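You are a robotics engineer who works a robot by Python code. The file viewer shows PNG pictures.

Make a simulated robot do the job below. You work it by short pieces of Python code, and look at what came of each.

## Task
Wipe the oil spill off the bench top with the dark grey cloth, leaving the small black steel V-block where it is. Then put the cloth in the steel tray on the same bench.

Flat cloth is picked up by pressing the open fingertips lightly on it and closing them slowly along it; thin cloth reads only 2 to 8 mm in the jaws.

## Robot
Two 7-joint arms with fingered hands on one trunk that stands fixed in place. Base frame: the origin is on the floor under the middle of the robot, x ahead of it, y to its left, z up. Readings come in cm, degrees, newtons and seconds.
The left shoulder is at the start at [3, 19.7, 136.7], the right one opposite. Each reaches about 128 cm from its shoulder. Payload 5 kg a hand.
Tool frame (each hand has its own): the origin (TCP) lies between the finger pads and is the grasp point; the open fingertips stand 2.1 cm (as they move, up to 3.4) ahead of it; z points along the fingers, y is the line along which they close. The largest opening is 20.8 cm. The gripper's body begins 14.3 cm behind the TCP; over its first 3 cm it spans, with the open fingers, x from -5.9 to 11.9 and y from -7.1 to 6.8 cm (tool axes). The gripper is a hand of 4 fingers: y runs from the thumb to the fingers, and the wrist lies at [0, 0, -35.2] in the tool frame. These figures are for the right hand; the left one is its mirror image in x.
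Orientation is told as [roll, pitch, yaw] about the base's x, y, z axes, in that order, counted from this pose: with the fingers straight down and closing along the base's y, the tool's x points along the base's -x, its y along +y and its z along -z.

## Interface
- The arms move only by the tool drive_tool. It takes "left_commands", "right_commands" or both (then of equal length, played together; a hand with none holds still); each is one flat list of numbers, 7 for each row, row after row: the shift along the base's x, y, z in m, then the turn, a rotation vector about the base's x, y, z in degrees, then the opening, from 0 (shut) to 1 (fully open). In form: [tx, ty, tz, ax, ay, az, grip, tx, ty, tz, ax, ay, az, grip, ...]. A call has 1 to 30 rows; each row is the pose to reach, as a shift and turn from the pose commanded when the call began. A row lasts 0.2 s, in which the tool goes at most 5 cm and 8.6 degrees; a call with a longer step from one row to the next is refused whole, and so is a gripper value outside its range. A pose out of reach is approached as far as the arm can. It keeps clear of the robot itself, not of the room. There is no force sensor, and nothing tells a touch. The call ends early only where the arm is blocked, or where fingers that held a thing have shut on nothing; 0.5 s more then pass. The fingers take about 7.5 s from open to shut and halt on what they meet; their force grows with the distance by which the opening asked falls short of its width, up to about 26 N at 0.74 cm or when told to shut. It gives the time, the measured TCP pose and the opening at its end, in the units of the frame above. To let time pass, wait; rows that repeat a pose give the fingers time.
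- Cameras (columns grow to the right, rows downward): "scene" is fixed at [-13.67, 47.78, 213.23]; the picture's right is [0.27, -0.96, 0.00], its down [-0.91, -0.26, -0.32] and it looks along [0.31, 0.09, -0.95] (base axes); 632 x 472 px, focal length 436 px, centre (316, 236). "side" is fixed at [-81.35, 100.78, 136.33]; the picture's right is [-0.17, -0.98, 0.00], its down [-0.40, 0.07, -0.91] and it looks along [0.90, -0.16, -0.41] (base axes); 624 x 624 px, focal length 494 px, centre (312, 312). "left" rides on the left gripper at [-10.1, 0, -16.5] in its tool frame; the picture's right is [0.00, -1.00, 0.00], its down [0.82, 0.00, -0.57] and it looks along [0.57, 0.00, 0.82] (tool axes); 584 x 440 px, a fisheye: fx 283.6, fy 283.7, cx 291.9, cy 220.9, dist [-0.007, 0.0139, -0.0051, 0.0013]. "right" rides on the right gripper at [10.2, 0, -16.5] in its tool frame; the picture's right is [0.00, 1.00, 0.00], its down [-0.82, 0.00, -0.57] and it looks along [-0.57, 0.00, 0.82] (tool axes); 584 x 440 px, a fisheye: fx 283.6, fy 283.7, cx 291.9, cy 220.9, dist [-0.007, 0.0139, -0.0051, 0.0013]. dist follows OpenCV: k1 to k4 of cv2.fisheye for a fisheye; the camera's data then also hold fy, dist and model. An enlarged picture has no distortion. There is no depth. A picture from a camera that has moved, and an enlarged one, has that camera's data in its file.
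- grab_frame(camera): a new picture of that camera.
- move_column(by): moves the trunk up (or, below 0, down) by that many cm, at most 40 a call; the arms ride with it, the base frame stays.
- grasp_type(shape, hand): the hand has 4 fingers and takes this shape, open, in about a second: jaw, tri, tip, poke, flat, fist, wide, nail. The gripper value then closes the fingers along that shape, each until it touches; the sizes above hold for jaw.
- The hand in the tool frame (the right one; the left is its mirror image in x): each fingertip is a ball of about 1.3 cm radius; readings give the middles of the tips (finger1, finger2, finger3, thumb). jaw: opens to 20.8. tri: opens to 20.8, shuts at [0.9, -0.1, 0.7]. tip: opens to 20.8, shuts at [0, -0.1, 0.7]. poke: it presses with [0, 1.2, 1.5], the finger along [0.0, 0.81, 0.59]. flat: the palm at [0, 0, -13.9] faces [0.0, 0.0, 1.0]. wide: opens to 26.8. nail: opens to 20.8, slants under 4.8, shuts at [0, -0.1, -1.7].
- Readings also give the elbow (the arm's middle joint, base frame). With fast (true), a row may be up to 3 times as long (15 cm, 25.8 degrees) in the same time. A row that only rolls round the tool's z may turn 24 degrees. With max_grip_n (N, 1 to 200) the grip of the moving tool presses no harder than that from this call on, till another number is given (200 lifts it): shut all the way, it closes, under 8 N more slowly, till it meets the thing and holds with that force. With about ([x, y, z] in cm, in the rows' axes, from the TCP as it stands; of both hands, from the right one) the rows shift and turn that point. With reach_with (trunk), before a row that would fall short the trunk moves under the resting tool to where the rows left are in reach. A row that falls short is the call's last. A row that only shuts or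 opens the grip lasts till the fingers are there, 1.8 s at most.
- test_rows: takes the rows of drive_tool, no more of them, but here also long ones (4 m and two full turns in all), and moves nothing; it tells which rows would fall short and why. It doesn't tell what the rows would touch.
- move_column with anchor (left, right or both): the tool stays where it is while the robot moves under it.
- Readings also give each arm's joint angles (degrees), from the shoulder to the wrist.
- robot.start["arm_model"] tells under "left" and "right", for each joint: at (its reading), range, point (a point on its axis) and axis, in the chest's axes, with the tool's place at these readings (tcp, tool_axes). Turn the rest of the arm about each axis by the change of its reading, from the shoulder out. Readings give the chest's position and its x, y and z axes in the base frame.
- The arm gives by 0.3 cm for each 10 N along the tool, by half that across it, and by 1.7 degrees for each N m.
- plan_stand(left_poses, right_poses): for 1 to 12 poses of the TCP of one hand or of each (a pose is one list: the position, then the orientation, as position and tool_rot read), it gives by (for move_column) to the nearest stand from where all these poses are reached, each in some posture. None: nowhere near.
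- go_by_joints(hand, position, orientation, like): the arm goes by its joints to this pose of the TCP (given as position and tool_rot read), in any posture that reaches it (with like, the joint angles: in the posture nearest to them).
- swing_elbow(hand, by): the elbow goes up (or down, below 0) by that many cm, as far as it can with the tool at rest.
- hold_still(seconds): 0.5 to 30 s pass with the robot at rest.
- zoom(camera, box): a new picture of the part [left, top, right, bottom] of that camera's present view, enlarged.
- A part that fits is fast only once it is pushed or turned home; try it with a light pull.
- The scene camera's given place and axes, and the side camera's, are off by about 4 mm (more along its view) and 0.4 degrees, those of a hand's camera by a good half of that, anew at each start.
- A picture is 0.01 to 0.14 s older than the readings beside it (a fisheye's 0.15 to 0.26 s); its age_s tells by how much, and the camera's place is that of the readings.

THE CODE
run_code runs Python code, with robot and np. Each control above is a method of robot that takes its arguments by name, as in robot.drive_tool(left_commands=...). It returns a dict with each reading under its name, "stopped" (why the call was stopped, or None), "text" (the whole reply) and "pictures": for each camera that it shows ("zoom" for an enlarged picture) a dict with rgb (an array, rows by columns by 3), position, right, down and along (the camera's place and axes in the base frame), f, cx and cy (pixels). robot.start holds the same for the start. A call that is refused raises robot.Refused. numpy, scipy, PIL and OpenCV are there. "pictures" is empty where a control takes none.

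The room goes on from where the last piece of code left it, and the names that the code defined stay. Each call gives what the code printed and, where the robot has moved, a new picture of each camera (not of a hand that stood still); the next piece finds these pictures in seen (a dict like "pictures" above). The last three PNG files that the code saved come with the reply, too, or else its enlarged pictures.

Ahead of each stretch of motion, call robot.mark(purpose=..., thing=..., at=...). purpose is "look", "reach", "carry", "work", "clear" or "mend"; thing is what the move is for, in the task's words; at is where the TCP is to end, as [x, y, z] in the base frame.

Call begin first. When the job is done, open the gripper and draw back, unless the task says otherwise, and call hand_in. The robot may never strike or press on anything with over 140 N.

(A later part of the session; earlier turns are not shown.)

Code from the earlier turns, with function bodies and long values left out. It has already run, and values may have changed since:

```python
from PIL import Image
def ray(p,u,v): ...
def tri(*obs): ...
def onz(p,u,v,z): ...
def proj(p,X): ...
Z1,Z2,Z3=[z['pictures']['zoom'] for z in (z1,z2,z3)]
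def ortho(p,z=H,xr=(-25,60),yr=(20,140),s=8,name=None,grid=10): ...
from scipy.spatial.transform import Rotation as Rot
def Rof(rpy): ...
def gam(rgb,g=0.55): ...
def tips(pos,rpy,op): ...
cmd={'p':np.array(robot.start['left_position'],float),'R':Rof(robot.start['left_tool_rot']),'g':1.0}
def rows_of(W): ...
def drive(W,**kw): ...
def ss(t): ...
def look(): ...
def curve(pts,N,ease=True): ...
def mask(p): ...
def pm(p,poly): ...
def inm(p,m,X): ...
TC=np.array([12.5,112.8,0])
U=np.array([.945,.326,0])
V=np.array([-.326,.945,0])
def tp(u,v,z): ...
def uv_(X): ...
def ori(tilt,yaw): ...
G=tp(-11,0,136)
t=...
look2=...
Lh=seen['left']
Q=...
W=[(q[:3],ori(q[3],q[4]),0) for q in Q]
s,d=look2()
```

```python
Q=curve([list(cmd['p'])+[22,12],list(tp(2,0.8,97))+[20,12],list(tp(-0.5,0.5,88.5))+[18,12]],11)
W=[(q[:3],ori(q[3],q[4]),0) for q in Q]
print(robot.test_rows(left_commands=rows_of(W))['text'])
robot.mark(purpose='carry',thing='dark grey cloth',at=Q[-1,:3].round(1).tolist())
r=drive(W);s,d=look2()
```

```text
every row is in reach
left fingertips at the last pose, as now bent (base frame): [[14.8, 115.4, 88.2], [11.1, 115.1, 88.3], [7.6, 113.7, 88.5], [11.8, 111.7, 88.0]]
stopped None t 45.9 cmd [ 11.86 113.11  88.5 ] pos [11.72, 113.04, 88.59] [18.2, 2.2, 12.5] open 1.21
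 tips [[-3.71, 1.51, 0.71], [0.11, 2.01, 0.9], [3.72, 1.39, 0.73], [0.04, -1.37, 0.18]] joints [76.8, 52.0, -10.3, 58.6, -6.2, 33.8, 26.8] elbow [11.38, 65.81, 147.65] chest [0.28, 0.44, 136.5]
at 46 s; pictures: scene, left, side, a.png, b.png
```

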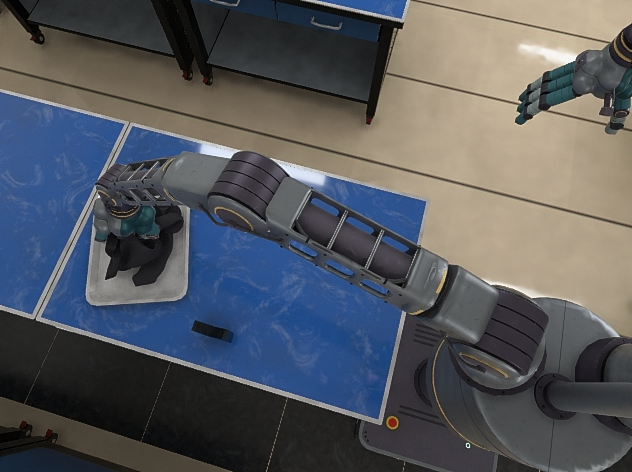

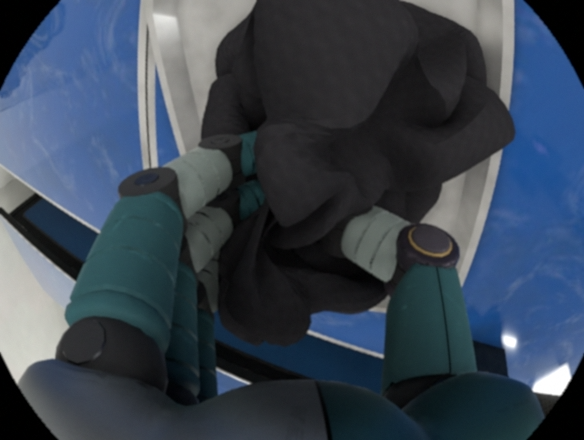

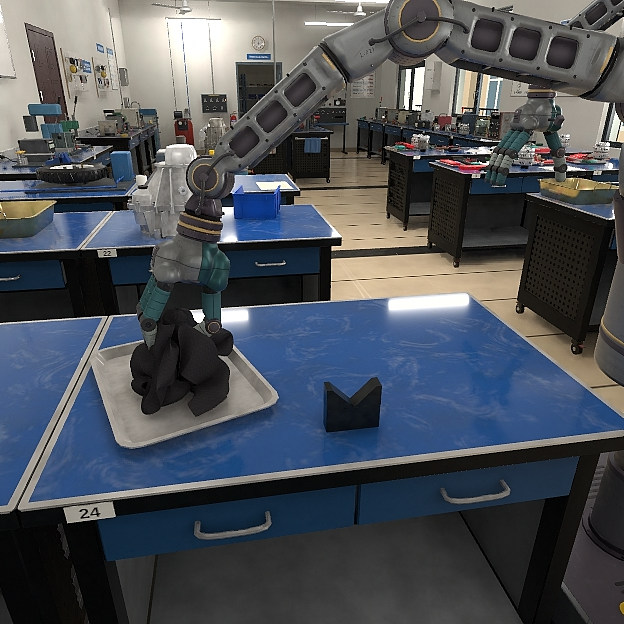

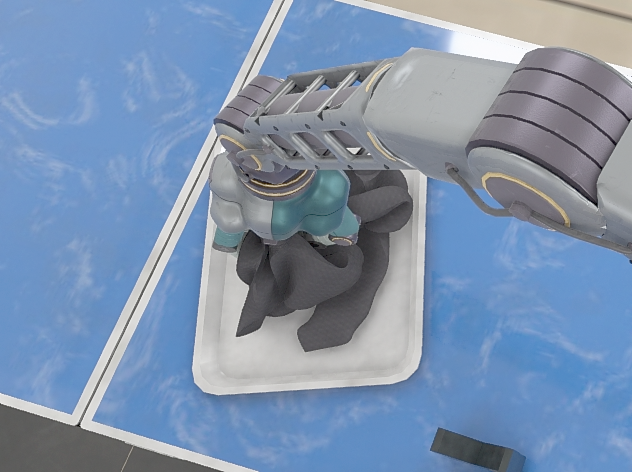

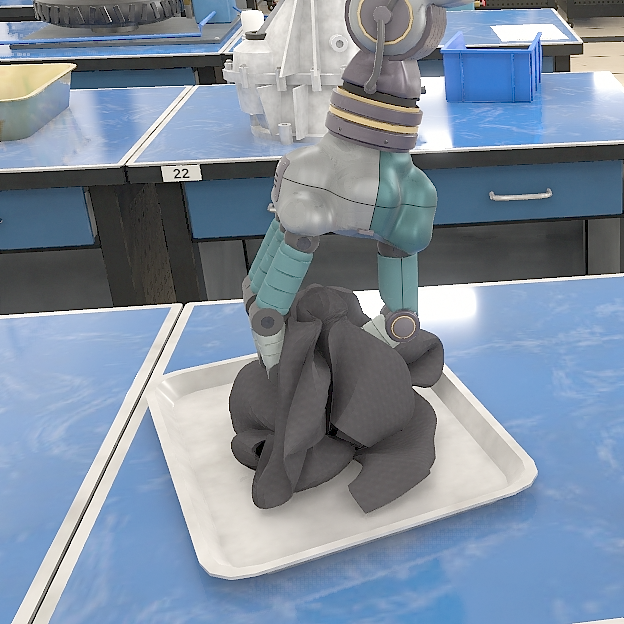

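```python
p0=cmd['p'].copy();G=tp(0,-9,116)
robot.mark(purpose='clear',thing='dark grey cloth',at=G.round(1).tolist())
W=[(p0,ori(18,12),0.25),(p0,ori(18,12),0.45)]
N=18
for i in range(1,N+1):
    t=i/N;a=ss(t**1.2)
    p=p0.copy();p[2]+=(G[2]-p0[2])*a;p[:2]+=(G-p0)[:2]*a**2.5
    W.append((p,ori(18,12),min(1,0.45+0.6*t)))
print(robot.test_rows(left_commands=rows_of(W))['text'])
r=drive(W);s,d=look2()
```

```text
every row is in reach
left fingertips at the last pose, as now bent (base frame): [[18.4, 106.5, 115.7], [14.7, 106.3, 115.8], [11.2, 104.9, 116.0], [15.4, 102.9, 115.5]]
stopped None t 51.8 cmd [ 15.43 104.3  116.  ] pos [15.28, 104.09, 115.95] [18.0, 2.1, 12.4] open 20.73
 tips [[-3.68, 11.76, 0.88], [-0.03, 11.65, 0.8], [3.67, 11.7, 0.88], [0.07, -11.95, 0.58]] joints [67.6, 22.9, -12.9, 79.3, -11.5, 43.3, 31.2] elbow [10.84, 54.17, 169.42] chest [0.29, 0.39, 136.48]
at 52 s; pictures: scene, left, side, a.png, b.png
```

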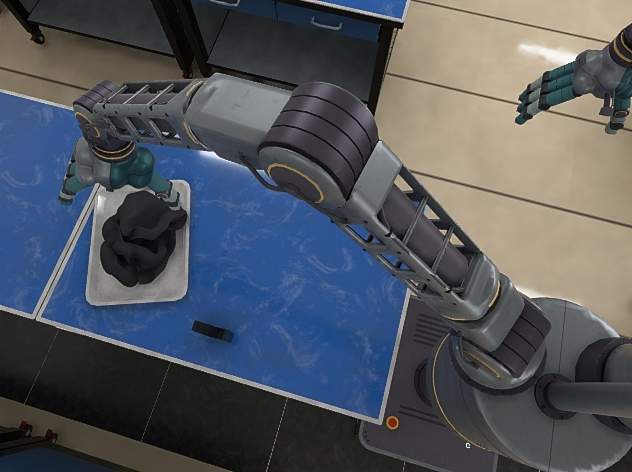

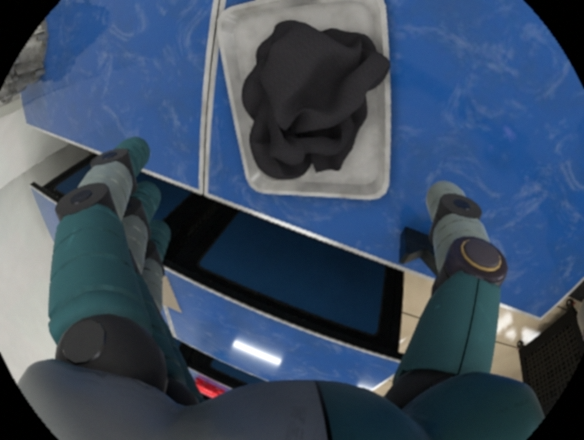

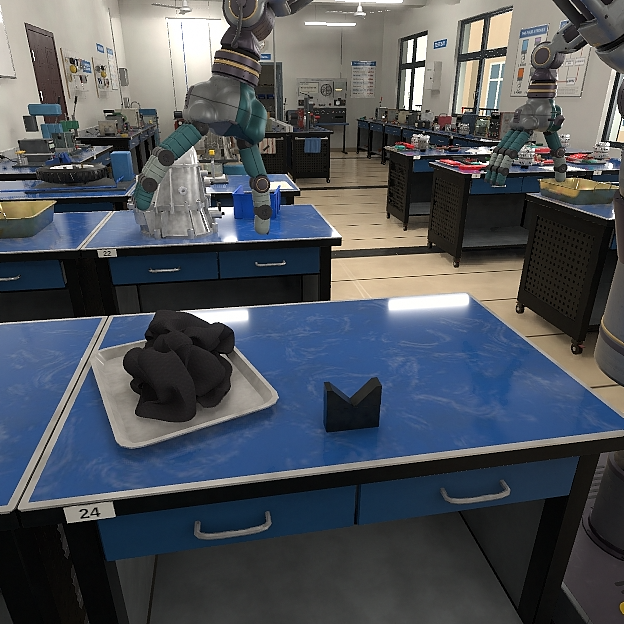

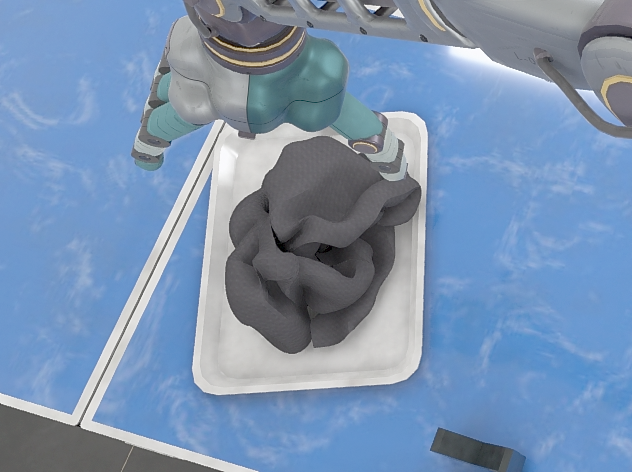

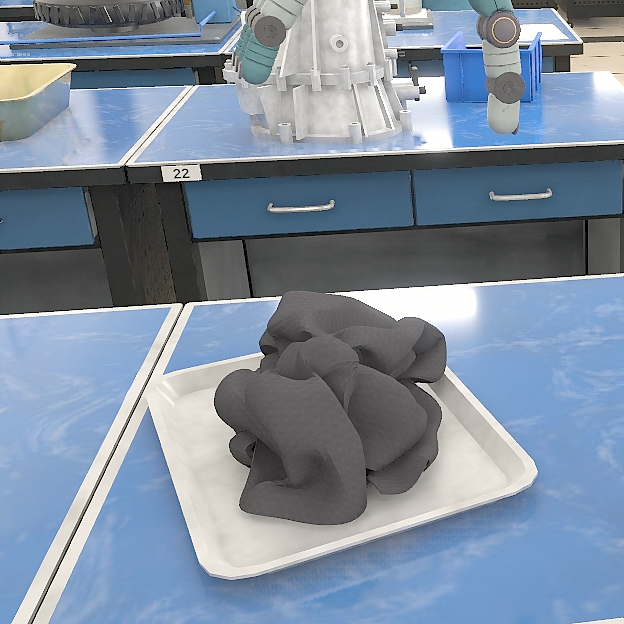

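```python
Lh=seen['left']
X,e=tri((s,420,193),(d,446,350),(Lh,389,64));print(X,e,uv_(X))
c=robot.zoom(camera='scene',box=[170,260,330,380])['pictures']['zoom']
d2=robot.zoom(camera='side',box=[300,340,460,460])['pictures']['zoom']
Image.fromarray(np.vstack([np.hstack([Z1['rgb'][:,:624],c['rgb'][:,:624]]),np.hstack([Z2['rgb'],d2['rgb']])])).save('c.png')
e1=robot.zoom(camera='side',box=[270,260,570,500])['pictures']['zoom'];Image.fromarray(e1['rgb']).save('a.png')
e2=robot.zoom(camera='left',box=[190,0,430,210])['pictures']['zoom'];Image.fromarray(gam(e2['rgb'],.7)).save('b.png')
```

```text
[ 23.61 100.71  83.59] [0.23, 0.13, 0.33] [  6.6 -15.   83.6]
at 52 s; pictures: c.png, a.png, b.png
```

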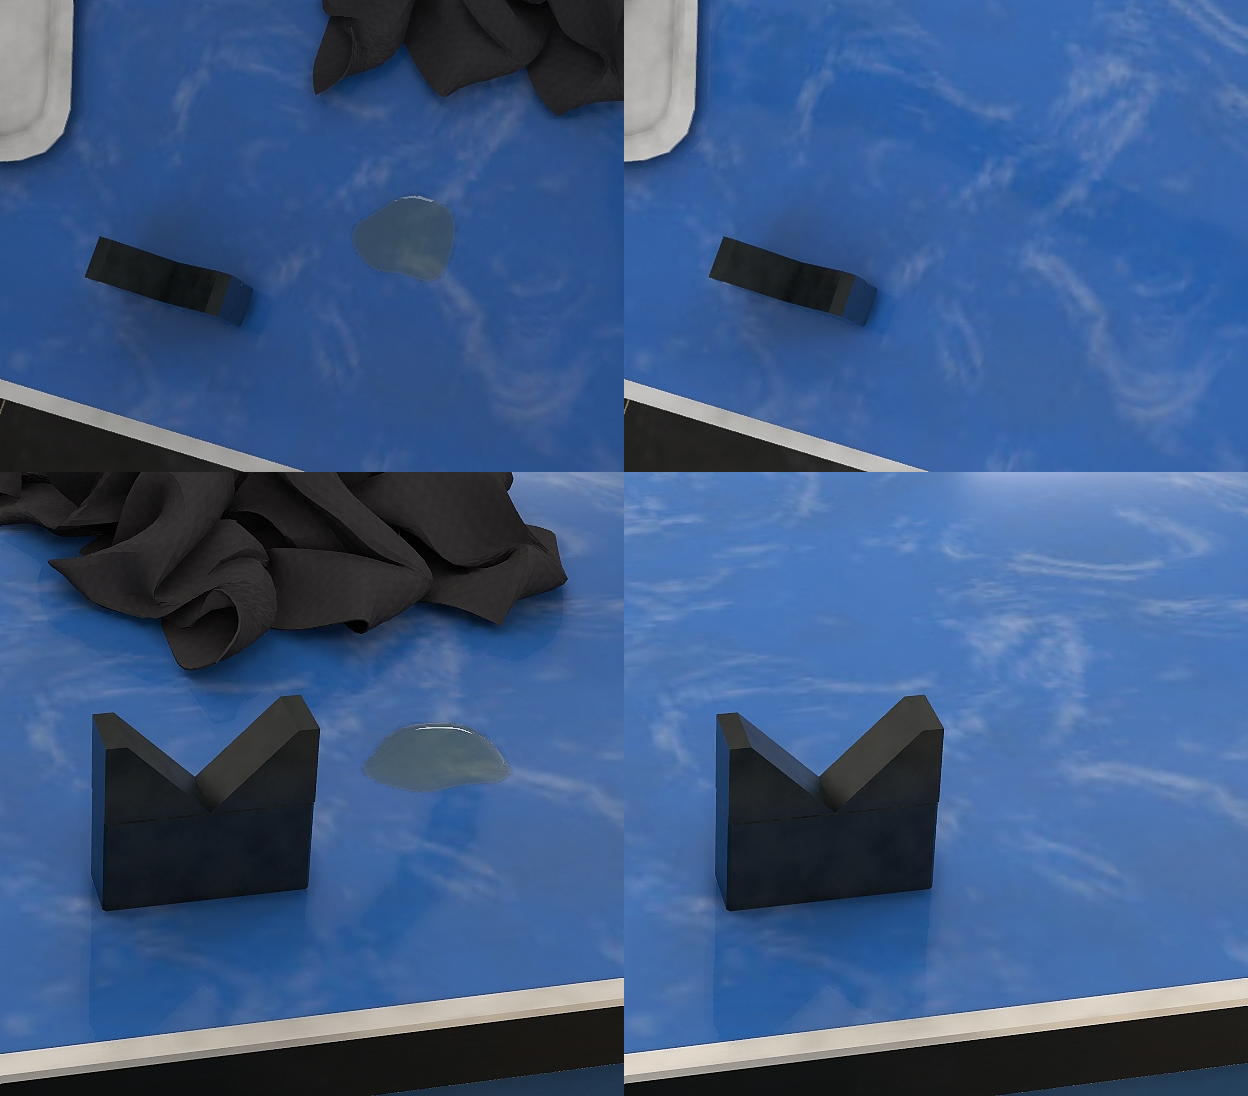

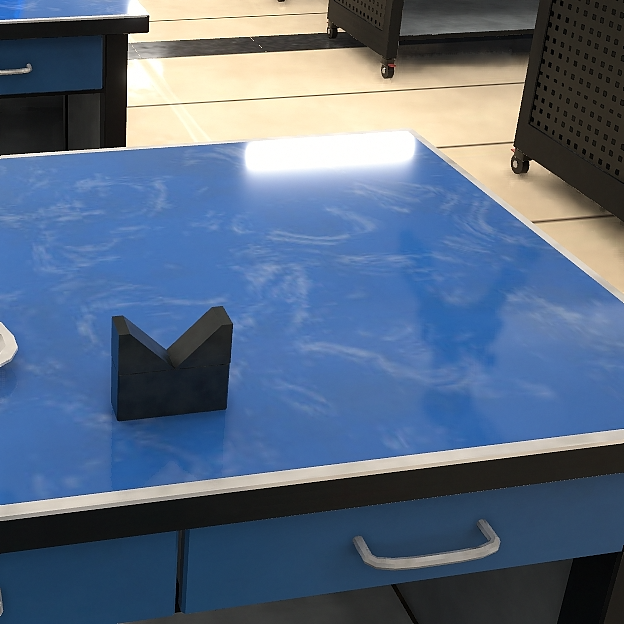

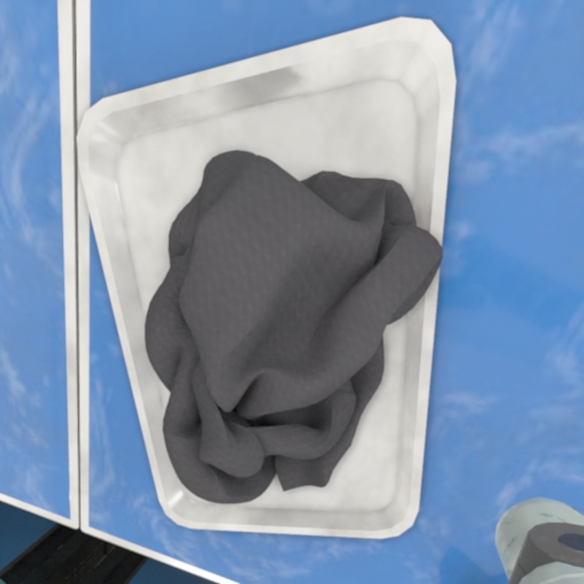

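Request:
hand_in()

```text
Handed in.
```

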